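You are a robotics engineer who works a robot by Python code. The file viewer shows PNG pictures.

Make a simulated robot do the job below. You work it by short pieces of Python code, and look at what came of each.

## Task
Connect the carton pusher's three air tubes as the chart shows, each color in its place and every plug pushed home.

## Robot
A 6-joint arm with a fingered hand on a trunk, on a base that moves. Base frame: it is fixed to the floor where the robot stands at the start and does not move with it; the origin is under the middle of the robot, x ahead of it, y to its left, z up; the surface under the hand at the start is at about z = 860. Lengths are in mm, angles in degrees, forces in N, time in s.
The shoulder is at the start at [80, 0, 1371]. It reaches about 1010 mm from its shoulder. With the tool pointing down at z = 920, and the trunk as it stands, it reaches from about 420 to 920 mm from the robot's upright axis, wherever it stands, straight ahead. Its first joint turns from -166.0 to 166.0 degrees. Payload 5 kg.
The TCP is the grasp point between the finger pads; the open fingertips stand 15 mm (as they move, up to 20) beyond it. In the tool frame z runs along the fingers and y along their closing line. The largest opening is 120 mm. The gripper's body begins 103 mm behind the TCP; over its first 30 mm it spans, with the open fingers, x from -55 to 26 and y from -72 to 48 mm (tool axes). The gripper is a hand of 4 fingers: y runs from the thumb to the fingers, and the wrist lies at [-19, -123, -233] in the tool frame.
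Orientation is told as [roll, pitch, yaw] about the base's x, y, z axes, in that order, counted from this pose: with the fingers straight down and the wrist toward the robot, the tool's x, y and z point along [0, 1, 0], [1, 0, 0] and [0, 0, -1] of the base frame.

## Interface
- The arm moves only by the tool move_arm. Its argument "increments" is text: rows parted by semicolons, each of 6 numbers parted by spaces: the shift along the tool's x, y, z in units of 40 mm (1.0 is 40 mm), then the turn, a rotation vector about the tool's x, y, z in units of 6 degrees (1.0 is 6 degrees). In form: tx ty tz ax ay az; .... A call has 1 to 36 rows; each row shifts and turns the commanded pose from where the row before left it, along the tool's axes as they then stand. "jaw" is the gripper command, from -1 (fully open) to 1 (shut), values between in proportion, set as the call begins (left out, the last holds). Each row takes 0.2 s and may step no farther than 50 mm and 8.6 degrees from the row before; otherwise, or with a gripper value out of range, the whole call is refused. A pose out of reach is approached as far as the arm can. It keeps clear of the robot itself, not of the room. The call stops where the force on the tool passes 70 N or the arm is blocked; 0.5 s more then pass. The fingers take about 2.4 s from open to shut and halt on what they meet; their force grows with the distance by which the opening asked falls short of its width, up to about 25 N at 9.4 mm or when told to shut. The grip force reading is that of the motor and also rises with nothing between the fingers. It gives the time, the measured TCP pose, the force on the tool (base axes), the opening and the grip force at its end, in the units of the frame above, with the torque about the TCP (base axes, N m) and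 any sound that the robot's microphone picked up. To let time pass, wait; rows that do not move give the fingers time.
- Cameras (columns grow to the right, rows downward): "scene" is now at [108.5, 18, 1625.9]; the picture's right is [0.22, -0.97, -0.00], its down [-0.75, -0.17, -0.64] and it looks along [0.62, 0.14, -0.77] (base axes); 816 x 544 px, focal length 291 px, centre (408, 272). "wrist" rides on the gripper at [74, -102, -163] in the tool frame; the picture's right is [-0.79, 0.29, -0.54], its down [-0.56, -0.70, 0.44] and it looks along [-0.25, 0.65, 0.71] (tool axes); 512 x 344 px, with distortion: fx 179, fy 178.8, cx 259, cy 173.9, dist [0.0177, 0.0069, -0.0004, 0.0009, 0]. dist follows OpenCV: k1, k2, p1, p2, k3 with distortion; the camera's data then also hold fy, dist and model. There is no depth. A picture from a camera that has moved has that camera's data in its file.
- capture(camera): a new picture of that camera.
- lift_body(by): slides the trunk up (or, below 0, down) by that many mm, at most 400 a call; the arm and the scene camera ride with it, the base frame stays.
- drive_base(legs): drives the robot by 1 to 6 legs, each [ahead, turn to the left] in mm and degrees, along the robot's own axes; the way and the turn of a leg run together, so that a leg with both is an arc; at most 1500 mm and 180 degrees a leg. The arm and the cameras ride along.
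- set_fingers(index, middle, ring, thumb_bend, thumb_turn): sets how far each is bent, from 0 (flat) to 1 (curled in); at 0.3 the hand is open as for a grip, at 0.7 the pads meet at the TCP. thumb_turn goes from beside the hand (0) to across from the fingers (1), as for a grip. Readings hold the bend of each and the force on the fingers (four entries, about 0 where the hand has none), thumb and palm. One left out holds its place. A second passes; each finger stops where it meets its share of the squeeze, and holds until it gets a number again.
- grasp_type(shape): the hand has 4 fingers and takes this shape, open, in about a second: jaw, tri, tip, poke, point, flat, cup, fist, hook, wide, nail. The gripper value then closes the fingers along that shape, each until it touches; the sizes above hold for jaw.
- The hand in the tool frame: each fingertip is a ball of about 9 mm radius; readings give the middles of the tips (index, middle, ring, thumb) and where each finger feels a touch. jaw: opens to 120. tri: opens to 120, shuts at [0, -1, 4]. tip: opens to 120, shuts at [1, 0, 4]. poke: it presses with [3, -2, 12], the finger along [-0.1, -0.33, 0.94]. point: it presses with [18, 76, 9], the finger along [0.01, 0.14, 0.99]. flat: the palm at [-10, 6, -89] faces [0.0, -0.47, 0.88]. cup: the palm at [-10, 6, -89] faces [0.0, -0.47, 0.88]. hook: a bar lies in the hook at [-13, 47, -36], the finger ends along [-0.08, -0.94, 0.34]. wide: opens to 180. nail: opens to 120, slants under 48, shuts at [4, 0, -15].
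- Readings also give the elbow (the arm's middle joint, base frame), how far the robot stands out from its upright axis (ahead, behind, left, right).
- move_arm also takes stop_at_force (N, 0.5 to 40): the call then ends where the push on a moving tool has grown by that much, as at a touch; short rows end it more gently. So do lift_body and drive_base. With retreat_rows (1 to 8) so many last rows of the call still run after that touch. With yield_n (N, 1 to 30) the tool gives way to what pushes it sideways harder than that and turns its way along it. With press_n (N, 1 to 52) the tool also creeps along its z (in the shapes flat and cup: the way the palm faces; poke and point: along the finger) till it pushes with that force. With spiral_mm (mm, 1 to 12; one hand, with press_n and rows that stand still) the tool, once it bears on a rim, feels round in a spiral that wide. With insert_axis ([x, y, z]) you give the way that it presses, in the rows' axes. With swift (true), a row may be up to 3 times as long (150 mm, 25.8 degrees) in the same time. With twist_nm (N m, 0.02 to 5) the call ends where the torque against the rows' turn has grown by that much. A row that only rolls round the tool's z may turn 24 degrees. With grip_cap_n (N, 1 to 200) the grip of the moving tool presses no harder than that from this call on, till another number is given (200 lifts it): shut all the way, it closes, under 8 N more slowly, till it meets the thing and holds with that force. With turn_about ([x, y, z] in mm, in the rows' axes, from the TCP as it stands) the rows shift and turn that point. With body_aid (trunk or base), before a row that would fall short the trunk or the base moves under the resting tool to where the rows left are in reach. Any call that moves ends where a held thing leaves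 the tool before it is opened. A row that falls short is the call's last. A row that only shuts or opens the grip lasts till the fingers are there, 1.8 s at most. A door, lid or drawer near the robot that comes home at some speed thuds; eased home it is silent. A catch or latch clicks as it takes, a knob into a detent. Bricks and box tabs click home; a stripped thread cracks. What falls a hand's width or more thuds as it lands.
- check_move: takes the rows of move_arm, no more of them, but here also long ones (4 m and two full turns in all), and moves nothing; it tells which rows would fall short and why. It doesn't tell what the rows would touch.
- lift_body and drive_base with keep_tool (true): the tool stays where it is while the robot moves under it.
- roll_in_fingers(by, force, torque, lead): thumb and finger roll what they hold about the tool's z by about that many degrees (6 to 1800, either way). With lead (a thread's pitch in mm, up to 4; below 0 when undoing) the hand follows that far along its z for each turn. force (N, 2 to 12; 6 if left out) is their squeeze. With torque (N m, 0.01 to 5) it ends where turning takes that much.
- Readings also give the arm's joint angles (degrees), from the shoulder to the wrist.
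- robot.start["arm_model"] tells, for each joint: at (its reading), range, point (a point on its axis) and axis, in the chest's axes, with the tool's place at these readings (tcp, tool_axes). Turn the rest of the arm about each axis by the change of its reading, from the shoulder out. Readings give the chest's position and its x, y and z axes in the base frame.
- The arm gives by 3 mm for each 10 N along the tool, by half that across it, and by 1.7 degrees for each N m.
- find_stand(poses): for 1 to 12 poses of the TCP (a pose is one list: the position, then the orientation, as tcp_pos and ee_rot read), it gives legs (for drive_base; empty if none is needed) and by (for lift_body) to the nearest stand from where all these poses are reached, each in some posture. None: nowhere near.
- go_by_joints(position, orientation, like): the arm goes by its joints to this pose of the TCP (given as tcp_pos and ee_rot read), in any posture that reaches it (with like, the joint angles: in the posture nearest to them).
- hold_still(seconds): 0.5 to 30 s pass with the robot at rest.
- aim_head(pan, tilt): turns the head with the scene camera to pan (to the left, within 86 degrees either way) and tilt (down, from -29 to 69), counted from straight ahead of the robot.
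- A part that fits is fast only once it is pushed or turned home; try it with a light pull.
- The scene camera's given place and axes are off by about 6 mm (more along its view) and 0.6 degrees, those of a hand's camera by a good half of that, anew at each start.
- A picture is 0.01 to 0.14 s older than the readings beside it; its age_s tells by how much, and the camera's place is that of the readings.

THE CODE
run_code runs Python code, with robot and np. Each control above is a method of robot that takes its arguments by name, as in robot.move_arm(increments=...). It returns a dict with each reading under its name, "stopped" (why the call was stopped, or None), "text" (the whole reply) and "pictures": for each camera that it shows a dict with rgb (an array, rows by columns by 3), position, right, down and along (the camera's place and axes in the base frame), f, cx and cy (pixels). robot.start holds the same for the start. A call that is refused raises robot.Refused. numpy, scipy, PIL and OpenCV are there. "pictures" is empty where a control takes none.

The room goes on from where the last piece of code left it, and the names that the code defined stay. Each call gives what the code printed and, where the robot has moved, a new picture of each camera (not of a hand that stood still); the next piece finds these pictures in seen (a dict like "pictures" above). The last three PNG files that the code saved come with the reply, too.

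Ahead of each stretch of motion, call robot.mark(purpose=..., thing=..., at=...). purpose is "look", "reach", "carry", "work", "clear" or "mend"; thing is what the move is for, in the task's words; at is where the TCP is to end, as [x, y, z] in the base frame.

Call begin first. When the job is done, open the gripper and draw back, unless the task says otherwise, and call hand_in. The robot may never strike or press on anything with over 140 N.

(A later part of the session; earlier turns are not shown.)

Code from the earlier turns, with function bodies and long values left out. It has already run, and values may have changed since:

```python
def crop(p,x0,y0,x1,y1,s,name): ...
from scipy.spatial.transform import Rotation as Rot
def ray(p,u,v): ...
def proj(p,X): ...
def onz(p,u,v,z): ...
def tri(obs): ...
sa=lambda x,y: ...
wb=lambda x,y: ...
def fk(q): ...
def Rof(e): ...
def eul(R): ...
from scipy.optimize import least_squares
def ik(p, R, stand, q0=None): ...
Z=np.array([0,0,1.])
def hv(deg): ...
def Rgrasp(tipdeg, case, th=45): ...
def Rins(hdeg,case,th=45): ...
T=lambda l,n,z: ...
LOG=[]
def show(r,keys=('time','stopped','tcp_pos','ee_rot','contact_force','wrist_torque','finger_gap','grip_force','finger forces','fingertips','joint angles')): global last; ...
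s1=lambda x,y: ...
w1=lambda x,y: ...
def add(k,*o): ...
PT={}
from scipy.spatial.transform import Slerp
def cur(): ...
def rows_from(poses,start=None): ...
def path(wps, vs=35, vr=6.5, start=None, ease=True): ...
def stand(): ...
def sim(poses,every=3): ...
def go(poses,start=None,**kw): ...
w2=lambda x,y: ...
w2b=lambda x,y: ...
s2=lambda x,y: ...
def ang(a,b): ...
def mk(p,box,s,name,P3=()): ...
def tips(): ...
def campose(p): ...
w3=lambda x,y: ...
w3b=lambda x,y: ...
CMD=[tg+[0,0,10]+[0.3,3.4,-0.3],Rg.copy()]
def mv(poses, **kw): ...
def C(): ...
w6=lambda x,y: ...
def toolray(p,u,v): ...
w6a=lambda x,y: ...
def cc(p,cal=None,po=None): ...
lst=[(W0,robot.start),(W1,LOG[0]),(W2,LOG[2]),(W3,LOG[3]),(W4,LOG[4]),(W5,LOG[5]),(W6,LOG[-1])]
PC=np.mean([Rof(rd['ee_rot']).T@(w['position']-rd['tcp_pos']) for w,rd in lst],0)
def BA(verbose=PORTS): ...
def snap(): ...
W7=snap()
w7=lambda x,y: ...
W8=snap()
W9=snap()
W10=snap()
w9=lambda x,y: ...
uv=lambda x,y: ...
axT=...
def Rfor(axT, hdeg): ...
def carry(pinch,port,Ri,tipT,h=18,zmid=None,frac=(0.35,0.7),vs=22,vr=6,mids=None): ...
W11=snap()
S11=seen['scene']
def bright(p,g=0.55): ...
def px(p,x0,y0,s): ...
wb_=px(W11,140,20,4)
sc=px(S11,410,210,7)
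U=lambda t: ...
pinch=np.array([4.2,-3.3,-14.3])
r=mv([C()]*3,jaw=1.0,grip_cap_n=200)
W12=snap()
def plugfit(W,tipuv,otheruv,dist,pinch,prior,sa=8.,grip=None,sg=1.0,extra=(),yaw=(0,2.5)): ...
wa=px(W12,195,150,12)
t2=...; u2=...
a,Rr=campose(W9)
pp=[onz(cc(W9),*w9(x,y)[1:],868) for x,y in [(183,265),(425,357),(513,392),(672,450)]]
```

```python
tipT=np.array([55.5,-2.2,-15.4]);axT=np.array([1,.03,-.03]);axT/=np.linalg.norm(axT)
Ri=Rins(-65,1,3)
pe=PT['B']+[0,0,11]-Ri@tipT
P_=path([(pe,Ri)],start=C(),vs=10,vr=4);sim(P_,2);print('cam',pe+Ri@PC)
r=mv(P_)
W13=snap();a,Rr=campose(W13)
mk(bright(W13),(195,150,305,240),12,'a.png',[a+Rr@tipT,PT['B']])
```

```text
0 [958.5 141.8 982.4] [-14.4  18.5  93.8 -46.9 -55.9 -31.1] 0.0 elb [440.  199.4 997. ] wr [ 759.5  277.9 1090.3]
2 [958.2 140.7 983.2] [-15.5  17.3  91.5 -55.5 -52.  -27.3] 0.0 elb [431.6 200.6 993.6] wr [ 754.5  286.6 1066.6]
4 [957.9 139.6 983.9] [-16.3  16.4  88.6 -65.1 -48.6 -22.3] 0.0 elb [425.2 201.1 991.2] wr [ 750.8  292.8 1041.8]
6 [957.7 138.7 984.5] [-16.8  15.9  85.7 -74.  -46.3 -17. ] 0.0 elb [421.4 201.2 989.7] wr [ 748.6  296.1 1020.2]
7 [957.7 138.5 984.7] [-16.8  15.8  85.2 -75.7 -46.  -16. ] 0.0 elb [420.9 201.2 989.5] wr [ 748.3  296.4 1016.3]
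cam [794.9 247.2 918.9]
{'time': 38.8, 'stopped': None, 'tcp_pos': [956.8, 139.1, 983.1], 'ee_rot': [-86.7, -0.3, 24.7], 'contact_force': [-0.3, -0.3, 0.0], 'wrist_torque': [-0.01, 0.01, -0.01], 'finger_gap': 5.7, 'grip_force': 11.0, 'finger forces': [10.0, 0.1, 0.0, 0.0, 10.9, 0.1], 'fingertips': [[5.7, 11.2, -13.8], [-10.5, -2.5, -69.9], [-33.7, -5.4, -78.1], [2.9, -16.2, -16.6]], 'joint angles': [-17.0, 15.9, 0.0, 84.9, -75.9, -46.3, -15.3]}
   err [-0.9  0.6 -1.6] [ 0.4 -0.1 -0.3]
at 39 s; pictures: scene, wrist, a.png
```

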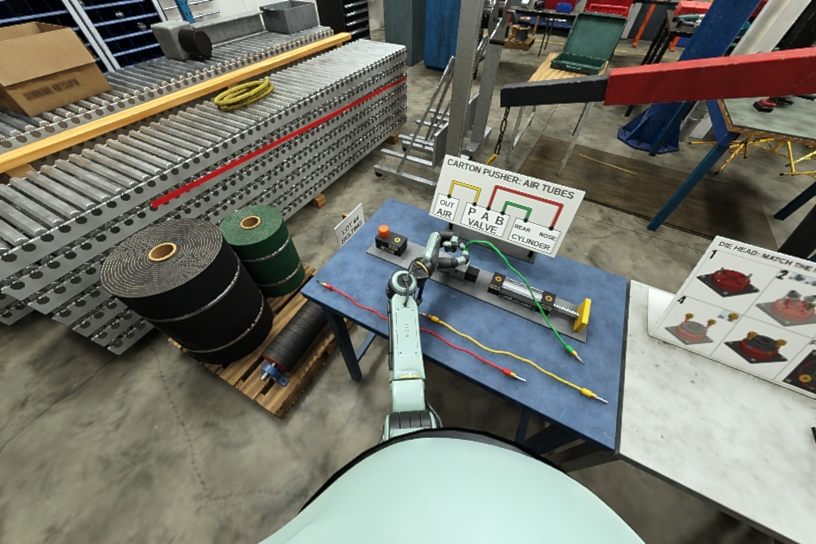

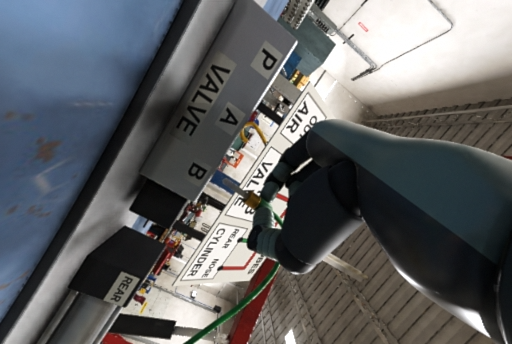

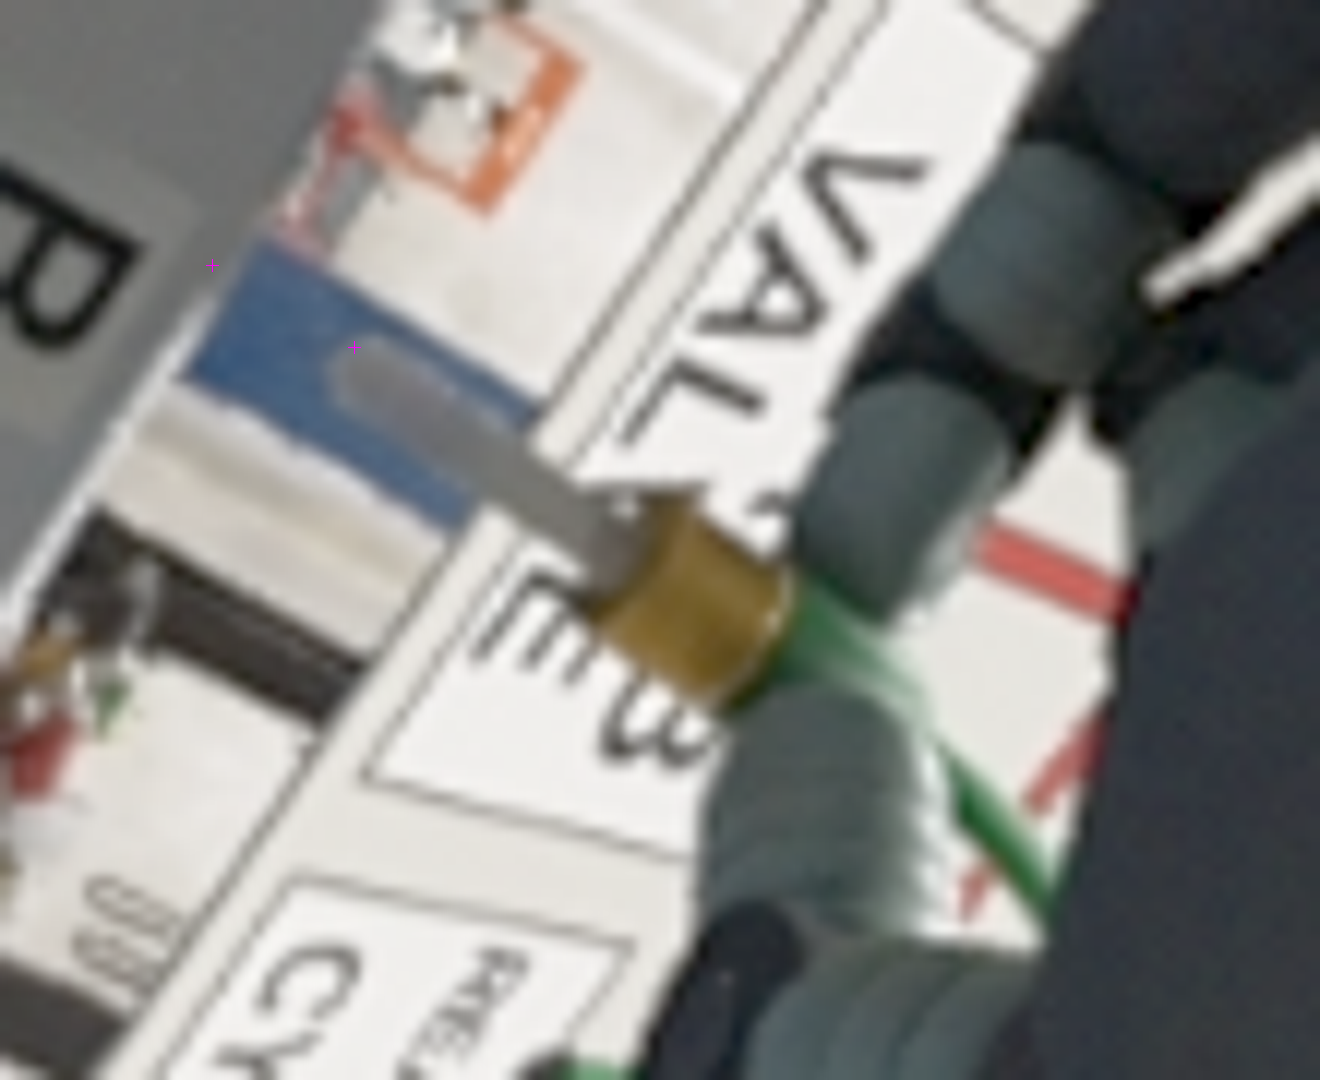

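```python
S13=seen['scene'];wa=px(W13,195,150,12)
for yw in (-3,0,3):
    t2,u2=plugfit(W13,U(wa(338,364)),[U(wa(637,558)),U(wa(750,637))],[30,41.5],pinch+[.3,.5,0],axT,60,51.7,yaw=(yw,1))
a,Rr=campose(W13);print(a,last['fingertips'],last['text'].split('touch')[1][:70])
mk(S13,(440,225,500,275),20,'a.png',[a+Rr@(t2-u2*d) for d in (0,30,60)]+[PT['B']])
```

```text
tip [ 56.07  -5.98 -17.52] sd [0.33 1.07 1.73] axis [ 1.   -0.05 -0.07] theta -3.8 yaw -2.7 grip at 51.8 cost 1.47 | base tip [943.64 154.89 931.44] axis [-0.09  0.09 -0.99]
tip [ 55.73  -3.54 -14.01] sd [0.36 1.08 1.77] axis [1. 0. 0.] theta 0.1 yaw 0.0 grip at 51.2 cost 1.07 | base tip [947.33 152.71 931.58] axis [-0.02  0.05 -1.  ]
tip [ 55.24  -0.97 -10.25] sd [0.39 1.06 1.75] axis [1.   0.05 0.08] theta 4.3 yaw 2.9 grip at 50.9 cost 1.11 | base tip [951.25 150.35 931.87] axis [ 0.06  0.01 -1.  ]
[957.5 138.5 986.4] [[5.7, 11.2, -13.8], [-10.5, -2.5, -69.9], [-33.7, -5.4, -78.1], [2.9, -16.2, -16.6]] : [[2.9, 4.2, -8.9], -, -, [0.9, -9.1, -9.2]]
joint angles: [-17.0, 15
at 39 s; pictures: a.png
```

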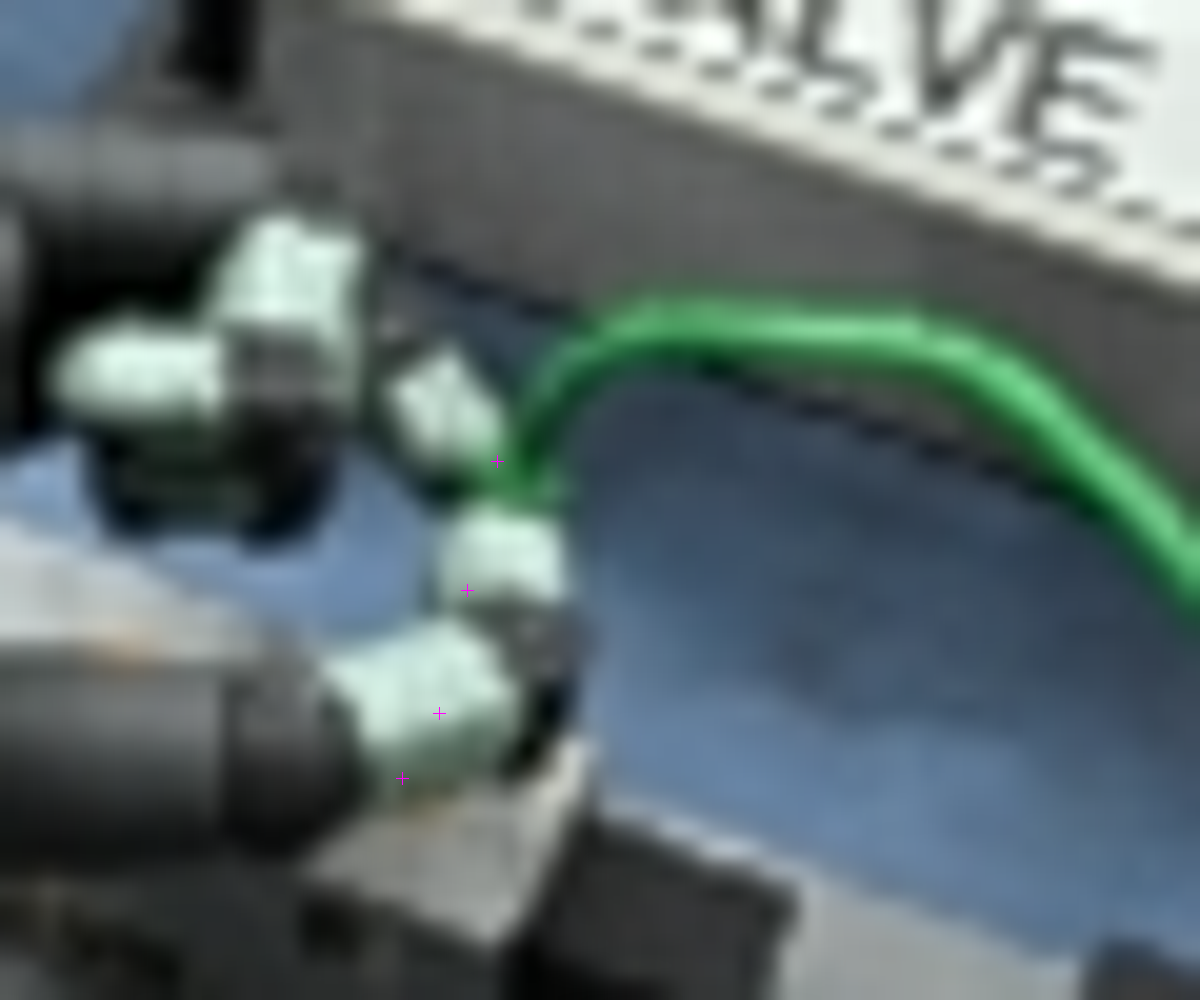

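```python
tt={l['time']:l for l in LOG}
lst2=lst+[(W7,tt[25.8]),(W8,tt[27.5]),(W9,tt[29.6]),(W10,tt[31.4]),(W11,tt[35.4]),(W12,tt[36.5]),(W13,tt[38.8])]
A_=[];b_=[]
for w,rd in lst2:
    a,Rr=campose(w);print(rd['time'],np.array(rd['tcp_pos'])-a,np.degrees(Rot.from_matrix(Rof(rd['ee_rot'])@Rr.T).as_rotvec()))
    A_.append(np.c_[Rr,np.eye(3)]);b_.append(w['position']-np.array(rd['tcp_pos']))
A_=np.vstack(A_);b_=np.concatenate(b_)
x=np.linalg.lstsq(A_,b_,rcond=None)[0];print(x,PC,np.std(A_@x-b_))
c=robot.capture(camera='wrist');print(c['text'])
```

```text
0.0 [ 0.1 -0.1 -0.9] [ 0.1  0.  -0. ]
6.8 [ 0.5  1.  -1. ] [ 0.1 -0.1 -0.1]
10.2 [-0.4 -0.5  0.3] [ 0.  -0.1  0. ]
11.7 [-0.  -0.3  0.7] [-0.   0.   0.1]
14.2 [0.3 0.6 0.6] [-0. -0.  0.]
16.7 [-0.2 -0.  -0.9] [-0.  -0.   0.1]
22.6 [-0.8 -1.1  0.7] [-0.1  0.2 -0. ]
25.8 [-1.4  1.2  1. ] [-0.  -0.1 -0.1]
27.5 [-1.2  0.5  1. ] [-0.1  0.1  0. ]
29.6 [-1.1  0.5  0.9] [-0.1  0.  -0. ]
31.4 [-0.1 -1.8 -0.3] [-0.  0.  0.]
35.4 [ 0.9 -0.1 -1.2] [ 0.1  0.  -0.1]
36.5 [ 0.7  0.2 -0.8] [ 0.1 -0.1 -0.1]
38.8 [-0.7  0.6 -3.3] [-0. -0. -0.]
[  73.2 -102.6 -163.3    1.3    0.7    0.6] [  74.4 -101.6 -163.6] 0.7895310342088014
taken
at 39 s; pictures: none, as the robot has not moved
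```

```python
robot.mark(purpose='work',thing='green plug into port B',at=[957,140,945])
p,R=C();d=np.array([0,1.8,0])
P_=[(p+d*.6+[0,0,-3],R),(p+d+[0,0,-6],R),(p+d+[0,0,-8.5],R)]+[(p+d+[0,0,-10-1.3*i],R) for i in range(11)]
r=mv(P_,stop_at_force=4)
W14=snap();a,Rr=campose(W14);print(a,a+Rr@tipT,r['text'].split('touch')[1][:70])
mk(bright(W14),(195,150,305,240),12,'a.png',[a+Rr@tipT,PT['B']])
```

```text
{'time': 42.1, 'stopped': "stopped in row 14: the force on the tool changed by as much as was asked; the commanded pose now lies on the row's line, as far along as the tool got", 'tcp_pos': [958.0, 140.5, 964.3], 'ee_rot': [-86.5, -0.6, 24.7], 'contact_force': [1.3, 1.1, 2.8], 'wrist_torque': [0.07, -0.06, -0.02], 'finger_gap': 5.7, 'grip_force': 19.0, 'finger forces': [17.3, 0.0, 0.0, 0.0, 16.8, 0.0], 'fingertips': [[8.8, 11.4, -14.9], [-10.5, -2.5, -69.9], [-33.7, -5.4, -78.1], [3.3, -16.3, -17.1]], 'joint angles': [-17.3, 15.9, 0.0, 81.7, -79.1, -45.8, -10.6]}
   err [0.3 0.2 2.6] [ 0.7 -0.3 -0.3]
[957.7 139.6 965.5] [948.2 155.8 911. ] : [[7.1, 4.6, -11.1], -, -, [1.4, -7.8, -10.0]]
joint angles: [-17.3,
at 42 s; pictures: scene, wrist, a.png
```

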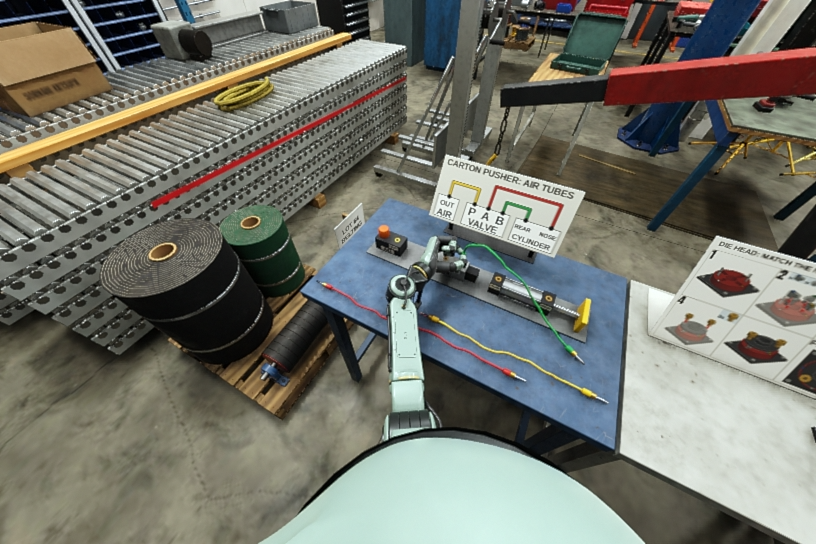

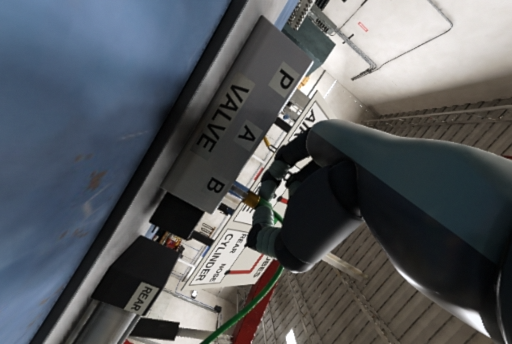

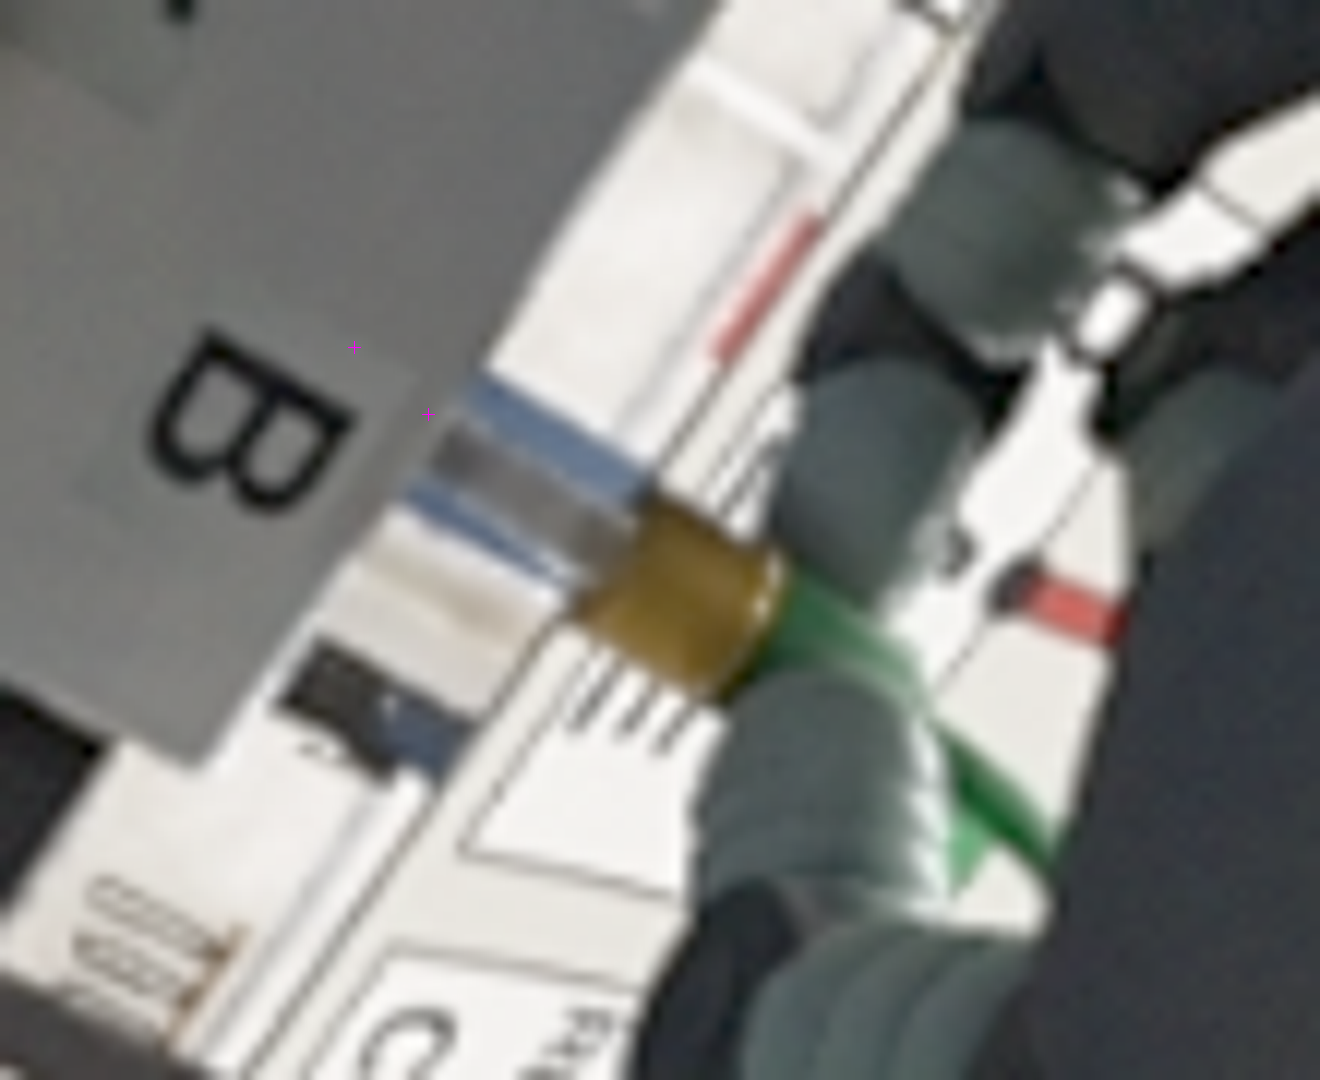

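```python
pin=np.array([5.5,-2.5,-15.])
p,R=C();p=a.copy();R=Rr.copy();CMD[0],CMD[1]=p,R
c0=p+R@pin;print(c0)
P_=[]
n=14
for i in range(1,n+1):
    f=min(1,i/8)
    Ri=Slerp([0,1],Rot.from_matrix([R,Rins(-65.3,1,10)]))(f).as_matrix()
    c=c0+np.r_[(PT['B'][:2]-c0[:2])*f*[0.3,1],-1.7*i]
    P_.append((c-Ri@pin,Ri))
r=mv(P_,stop_at_force=13)
W15=snap();a,Rr=campose(W15);print(a,a+Rr@pin,W15['position'],r['text'].split('touch')[1][:70])
mk(bright(W15),(195,150,305,240),12,'a.png',[PT['B']])
```

```text
[949.  152.5 960.9]
{'time': 45.2, 'stopped': "stopped in row 13: the force on the tool changed by as much as was asked; the commanded pose now lies on the row's line, as far along as the tool got", 'tcp_pos': [956.3, 143.1, 951.7], 'ee_rot': [-80.0, 0.3, 24.8], 'contact_force': [-1.5, 2.4, 3.2], 'wrist_torque': [0.08, -0.04, 0.01], 'finger_gap': 4.5, 'grip_force': 25.2, 'finger forces': [23.8, 0.1, 0.0, 0.0, 26.5, 0.1], 'fingertips': [[5.5, 10.6, -14.2], [-10.5, -2.5, -69.9], [-33.7, -5.4, -78.1], [3.1, -16.3, -17.2]], 'joint angles': [-16.9, 16.2, 0.0, 83.9, -69.0, -47.6, -16.0]}
   err [-1.2  2.2 11.8] [-0.1  0.3  0.1]
[956.1 142.9 954. ] [947.2 156.1 951.2] [790.8 258.3 909.5] : [[4.7, 4.0, -11.2], -, -, [1.7, -9.4, -11.5]]
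joint angles: [-16.9,
at 45 s; pictures: scene, wrist, a.png
```

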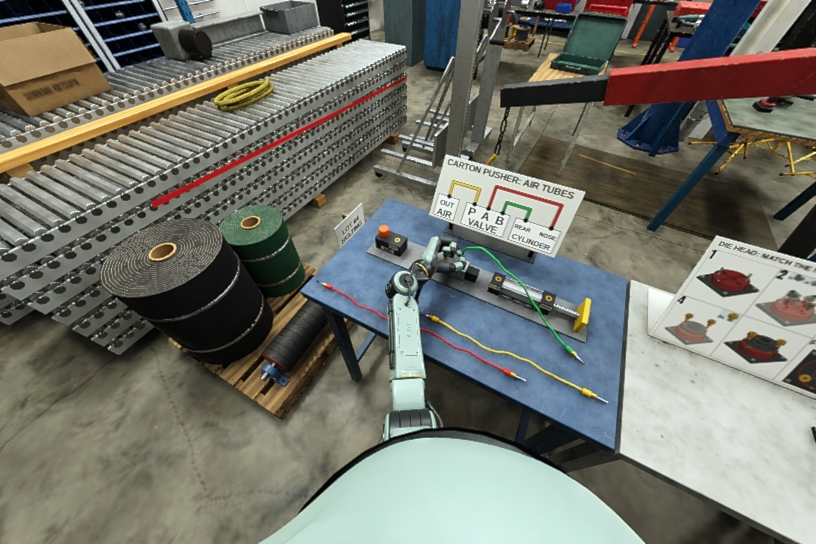

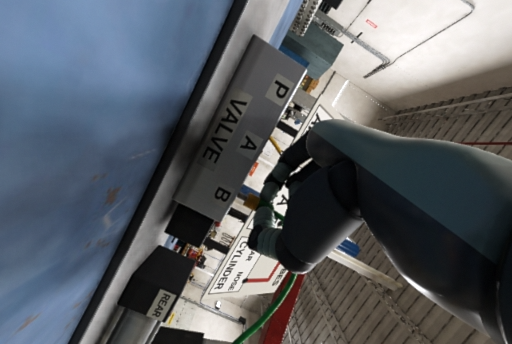

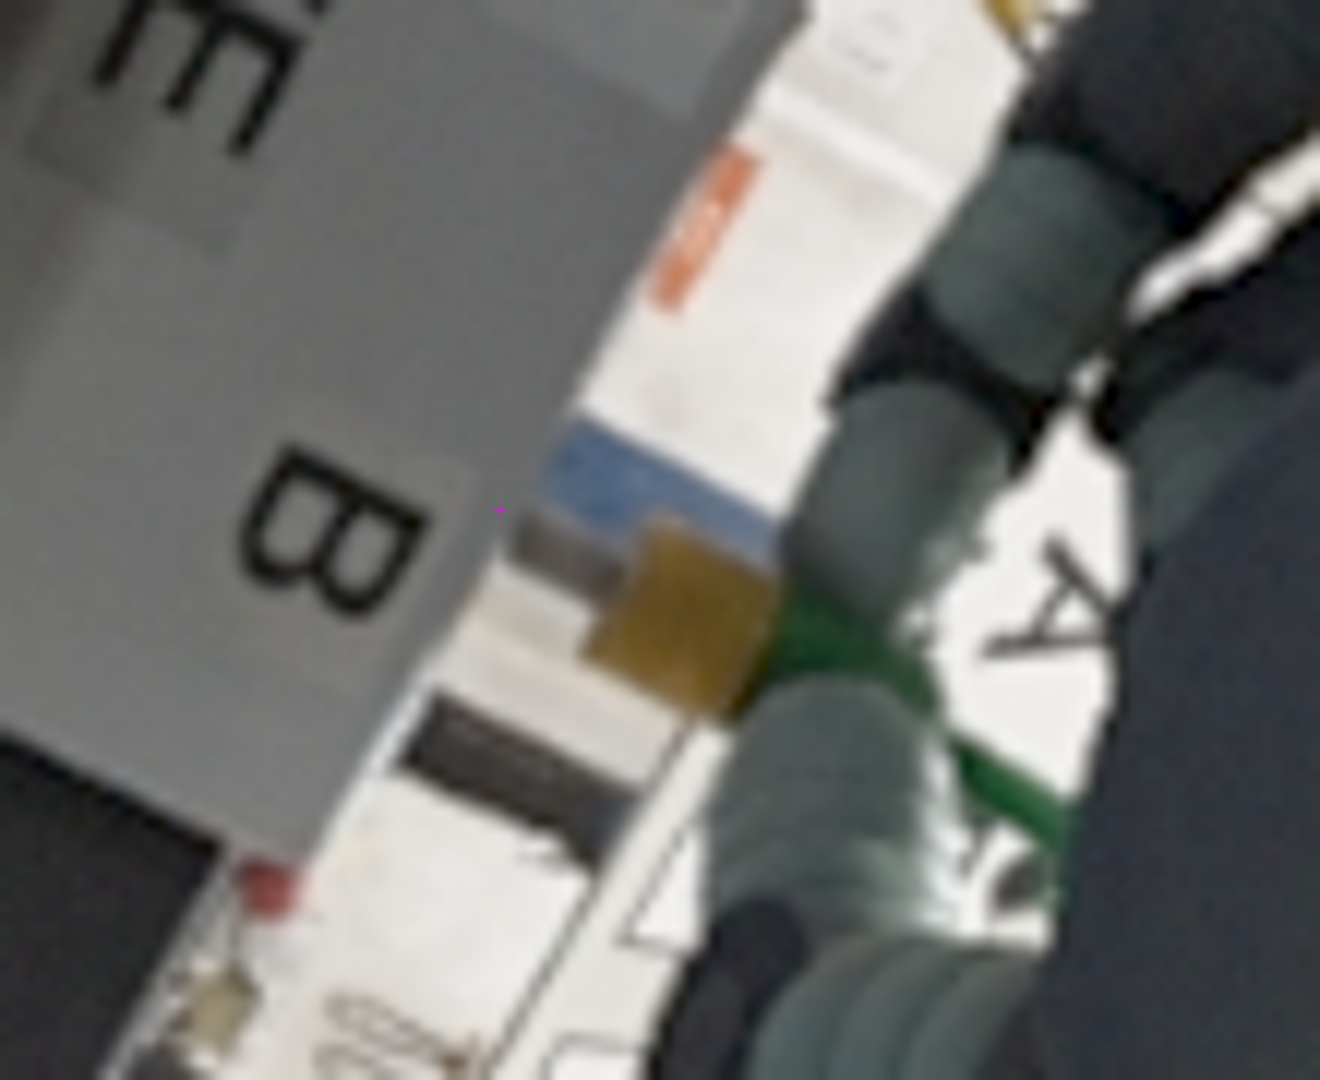

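```python
p,R=a.copy(),Rr.copy();CMD[0],CMD[1]=p,R
r=mv([(p,R)]*9,press_n=24,insert_axis=list(R.T@-Z))
print(r['text'])
W16=snap();a,Rr=campose(W16);print(a,a+Rr@pin,W16['position'])
mk(bright(W16),(195,150,305,240),12,'a.png',[PT['B']])
```

```text
{'time': 47.3, 'stopped': None, 'tcp_pos': [956.0, 143.7, 936.8], 'ee_rot': [-80.2, -0.2, 24.9], 'contact_force': [-3.2, 3.5, 18.5], 'wrist_torque': [0.2, 0.01, 0.0], 'finger_gap': 4.6, 'grip_force': 24.9, 'finger forces': [25.5, 0.0, 0.0, 0.0, 29.2, 0.0], 'fingertips': [[5.2, 9.3, -13.8], [-10.5, -2.5, -69.9], [-33.7, -5.4, -78.1], [-0.2, -16.6, -16.7]], 'joint angles': [-16.9, 16.2, 0.0, 81.0, -71.9, -46.4, -11.8]}
   >> heard: snap
   err [ -0.1   0.8 -17.2] [ 0.1 -0.5  0.2]
time: 47.3
tcp_pos: [956.0, 143.7, 936.8]
ee_rot: [-80.2, -0.2, 24.9]
contact_force: [-3.2, 3.5, 18.5]
mean force: [-2.27, 3.4, 14.33]
wrist_torque: [0.2, 0.01, 0.0]
finger_gap: 4.6
grip_force: 24.9
shape: nail
bend: [0.75, 1.0, 1.0, 0.48, 1.0]
finger forces: [25.5, 0.0, 0.0, 0.0, 29.2, 0.0]
fingertips: [[5.2, 9.3, -13.8], [-10.5, -2.5, -69.9], [-33.7, -5.4, -78.1], [-0.2, -16.6, -16.7]]
touch: [[1.2, 4.0, -9.2], -, -, [-1.3, -8.4, -11.3]]
joint angles: [-16.9, 16.2, 0.0, 81.0, -71.9, -46.4, -11.8]
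elbow: [421.9, 202.1, 990.7]
joints allow a turn about the tool's z of: [70.0, -110.0]
trunk travel left (down, up): [-650.0, 190.0]
robot x, y, heading: [200.8, 159.3, -0.6]
stands out: [799.0, 296.0, 338.0, 338.0]
chest position: [195.7, 161.0, 1370.6]
chest axes: [[0.9999, -0.0113, 0.0024], [0.0113, 0.9999, -0.0005], [-0.0024, 0.0005, 1.0]]
head pan, tilt: [13.0, 50.4]
heard: snap
[955.6 143.  938.1] [946.7 156.3 935.2] [790.6 258.3 892.3]
at 47 s; pictures: scene, wrist, a.png
```

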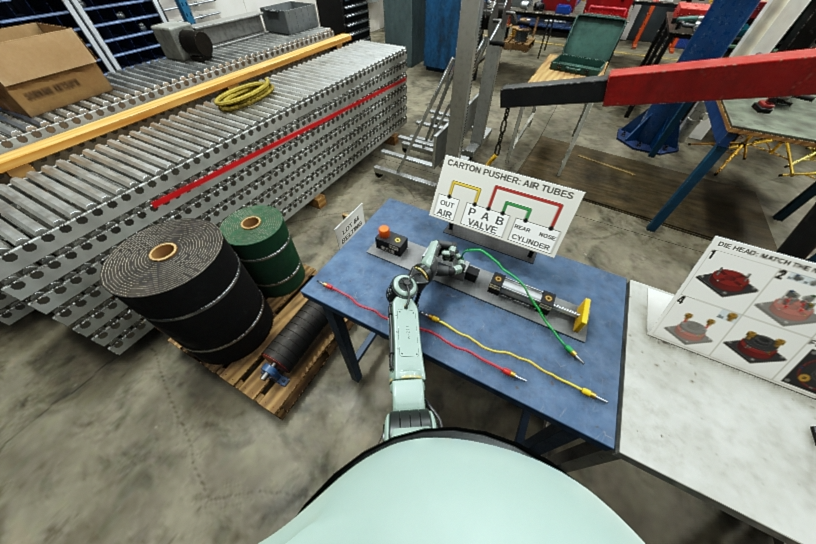

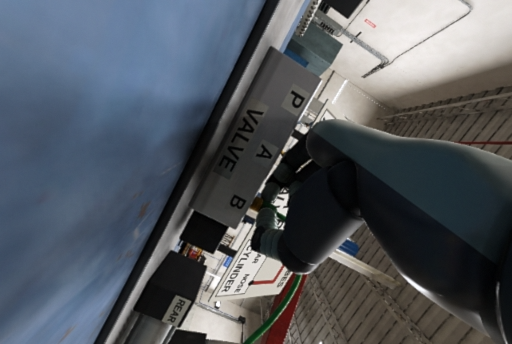

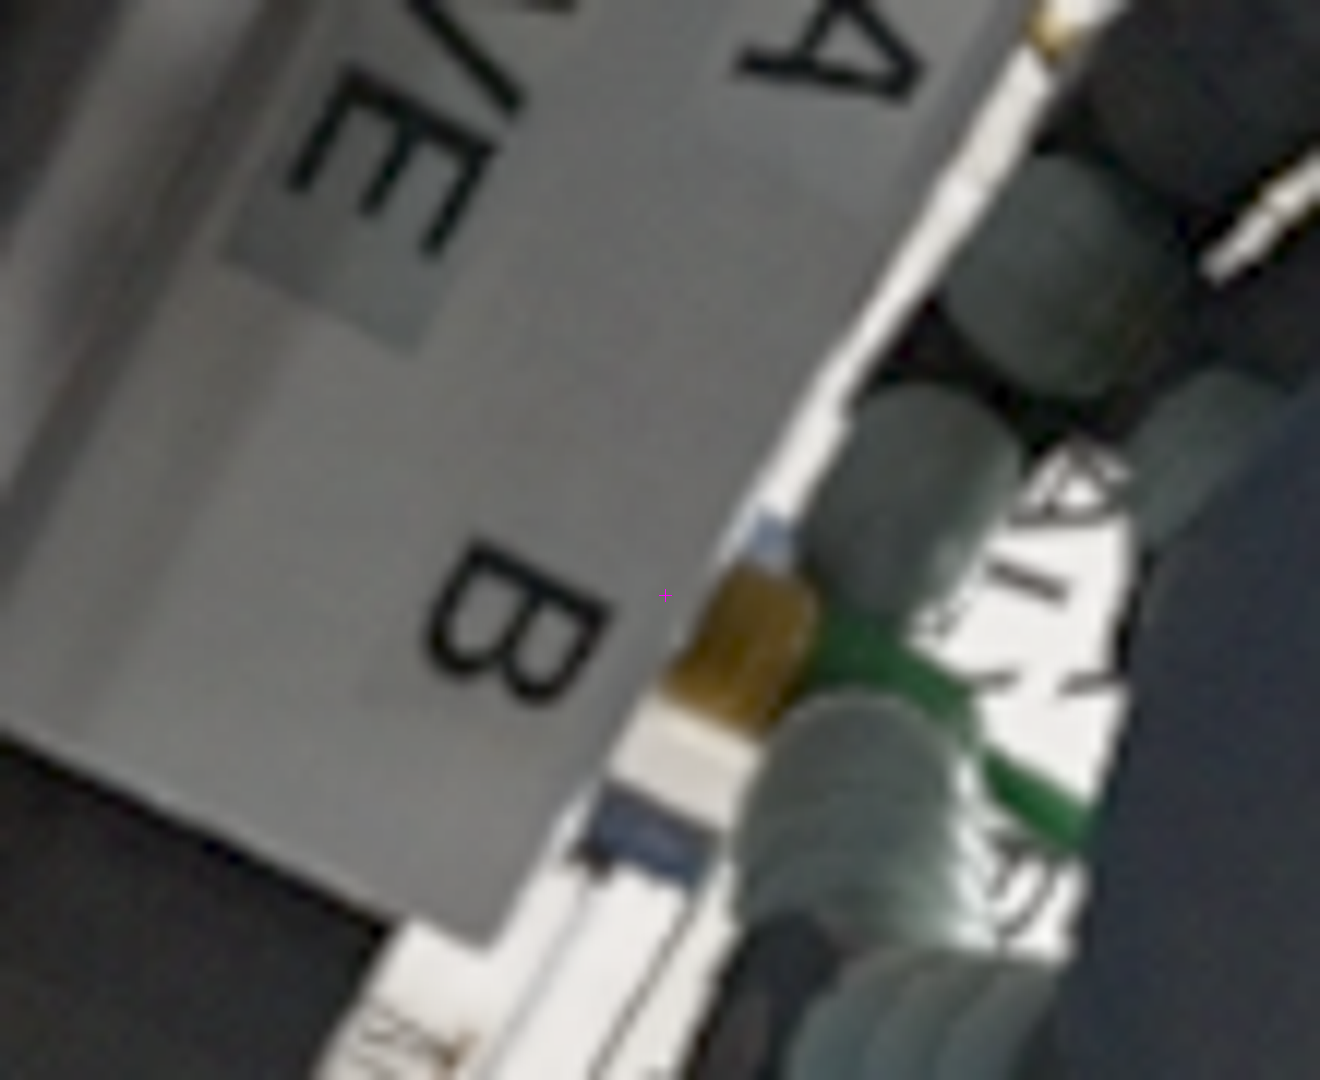

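```python
def rel(d,n=1,R=None,**kw):
    # base-frame shift d in n rows, from wherever the commanded pose is
    R=CMD[1] if R is None else R
    t=R.T@np.array(d,float)/40/n
    r=robot.move_arm(increments='; '.join(['%.4f %.4f %.4f 0 0 0'%tuple(t)]*n),**kw);show(r)
    CMD[0]=CMD[0]+d
    return r
r=rel([-0.5,0.7,6],3)
r=rel([0,0,8],8,stop_at_force=5+max(0,min(5,r['contact_force'][2])))
W17=snap();a,Rr=campose(W17);print(a,a+Rr@pin)
mk(bright(W17),(195,150,305,240),12,'a.png',[PT['B']])
```

```text
{'time': 48.0, 'stopped': None, 'tcp_pos': [956.0, 143.9, 936.8], 'ee_rot': [-80.1, 0.1, 24.7], 'contact_force': [-1.4, 2.6, 9.6], 'wrist_torque': [0.18, 0.02, -0.04], 'finger_gap': 4.6, 'grip_force': 25.2, 'finger forces': [25.2, 0.0, 0.0, 0.0, 28.6, 0.0], 'fingertips': [[5.2, 9.3, -13.8], [-10.5, -2.5, -69.9], [-33.7, -5.4, -78.1], [-0.2, -16.6, -16.7]], 'joint angles': [-17.0, 16.1, 0.0, 81.4, -71.3, -46.7, -12.5]}
{'time': 49.9, 'stopped': None, 'tcp_pos': [955.6, 143.5, 937.7], 'ee_rot': [-80.0, 0.6, 24.7], 'contact_force': [-1.1, 3.5, -4.4], 'wrist_torque': [-0.01, 0.0, -0.03], 'finger_gap': 4.4, 'grip_force': 24.5, 'finger forces': [26.2, 0.0, 0.1, 0.1, 27.7, 0.0], 'fingertips': [[5.2, 9.3, -13.8], [-10.5, -2.5, -69.9], [-33.7, -5.4, -78.1], [1.6, -15.4, -17.1]], 'joint angles': [-17.0, 15.9, 0.0, 82.2, -70.5, -47.1, -13.8]}
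[955.2 143.1 940.3] [946.3 156.3 937.5]
at 50 s; pictures: scene, wrist, a.png
```

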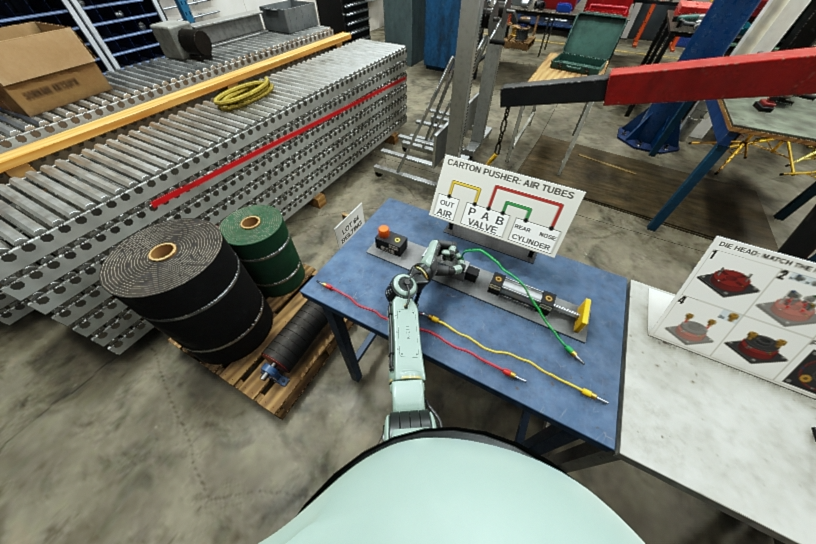

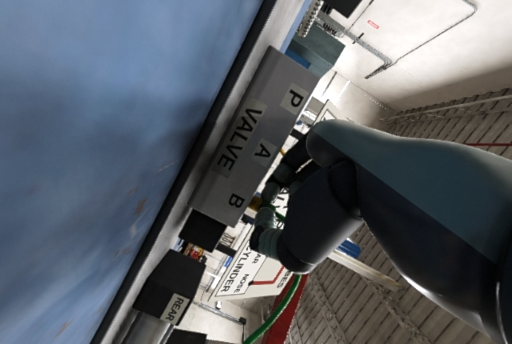

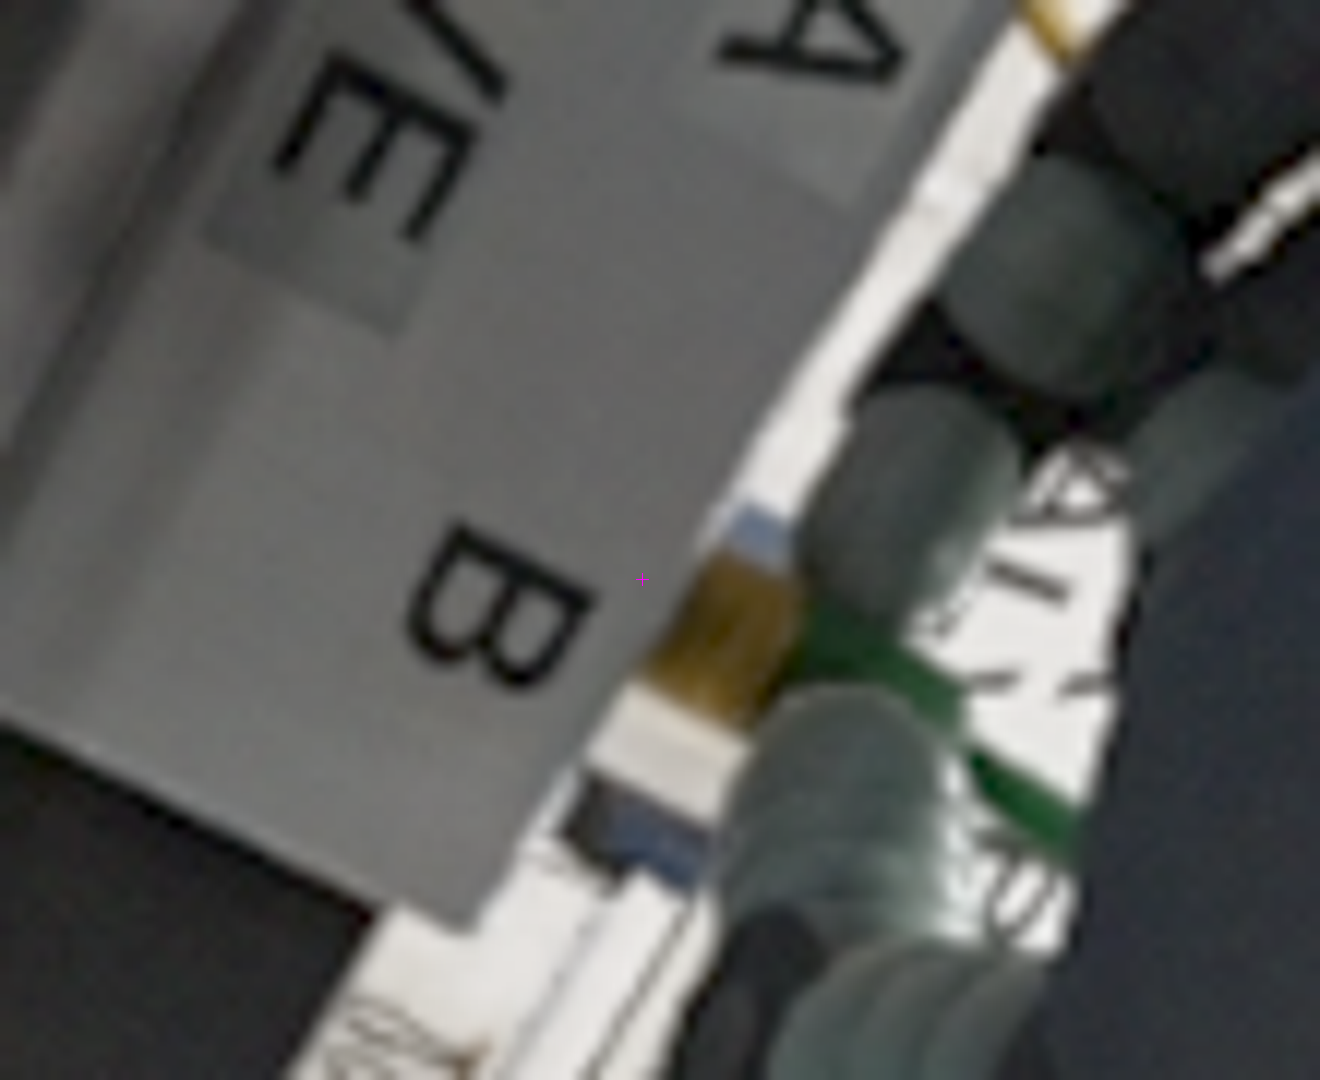

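```python
S17=seen['scene']
mk(S17,(530,310,620,410),11,'a.png',[PT['yR tip'],PT['yR body']])
mk(S17,(420,220,600,380),7,'b.png')
```

```text
at 50 s; pictures: a.png, b.png
```

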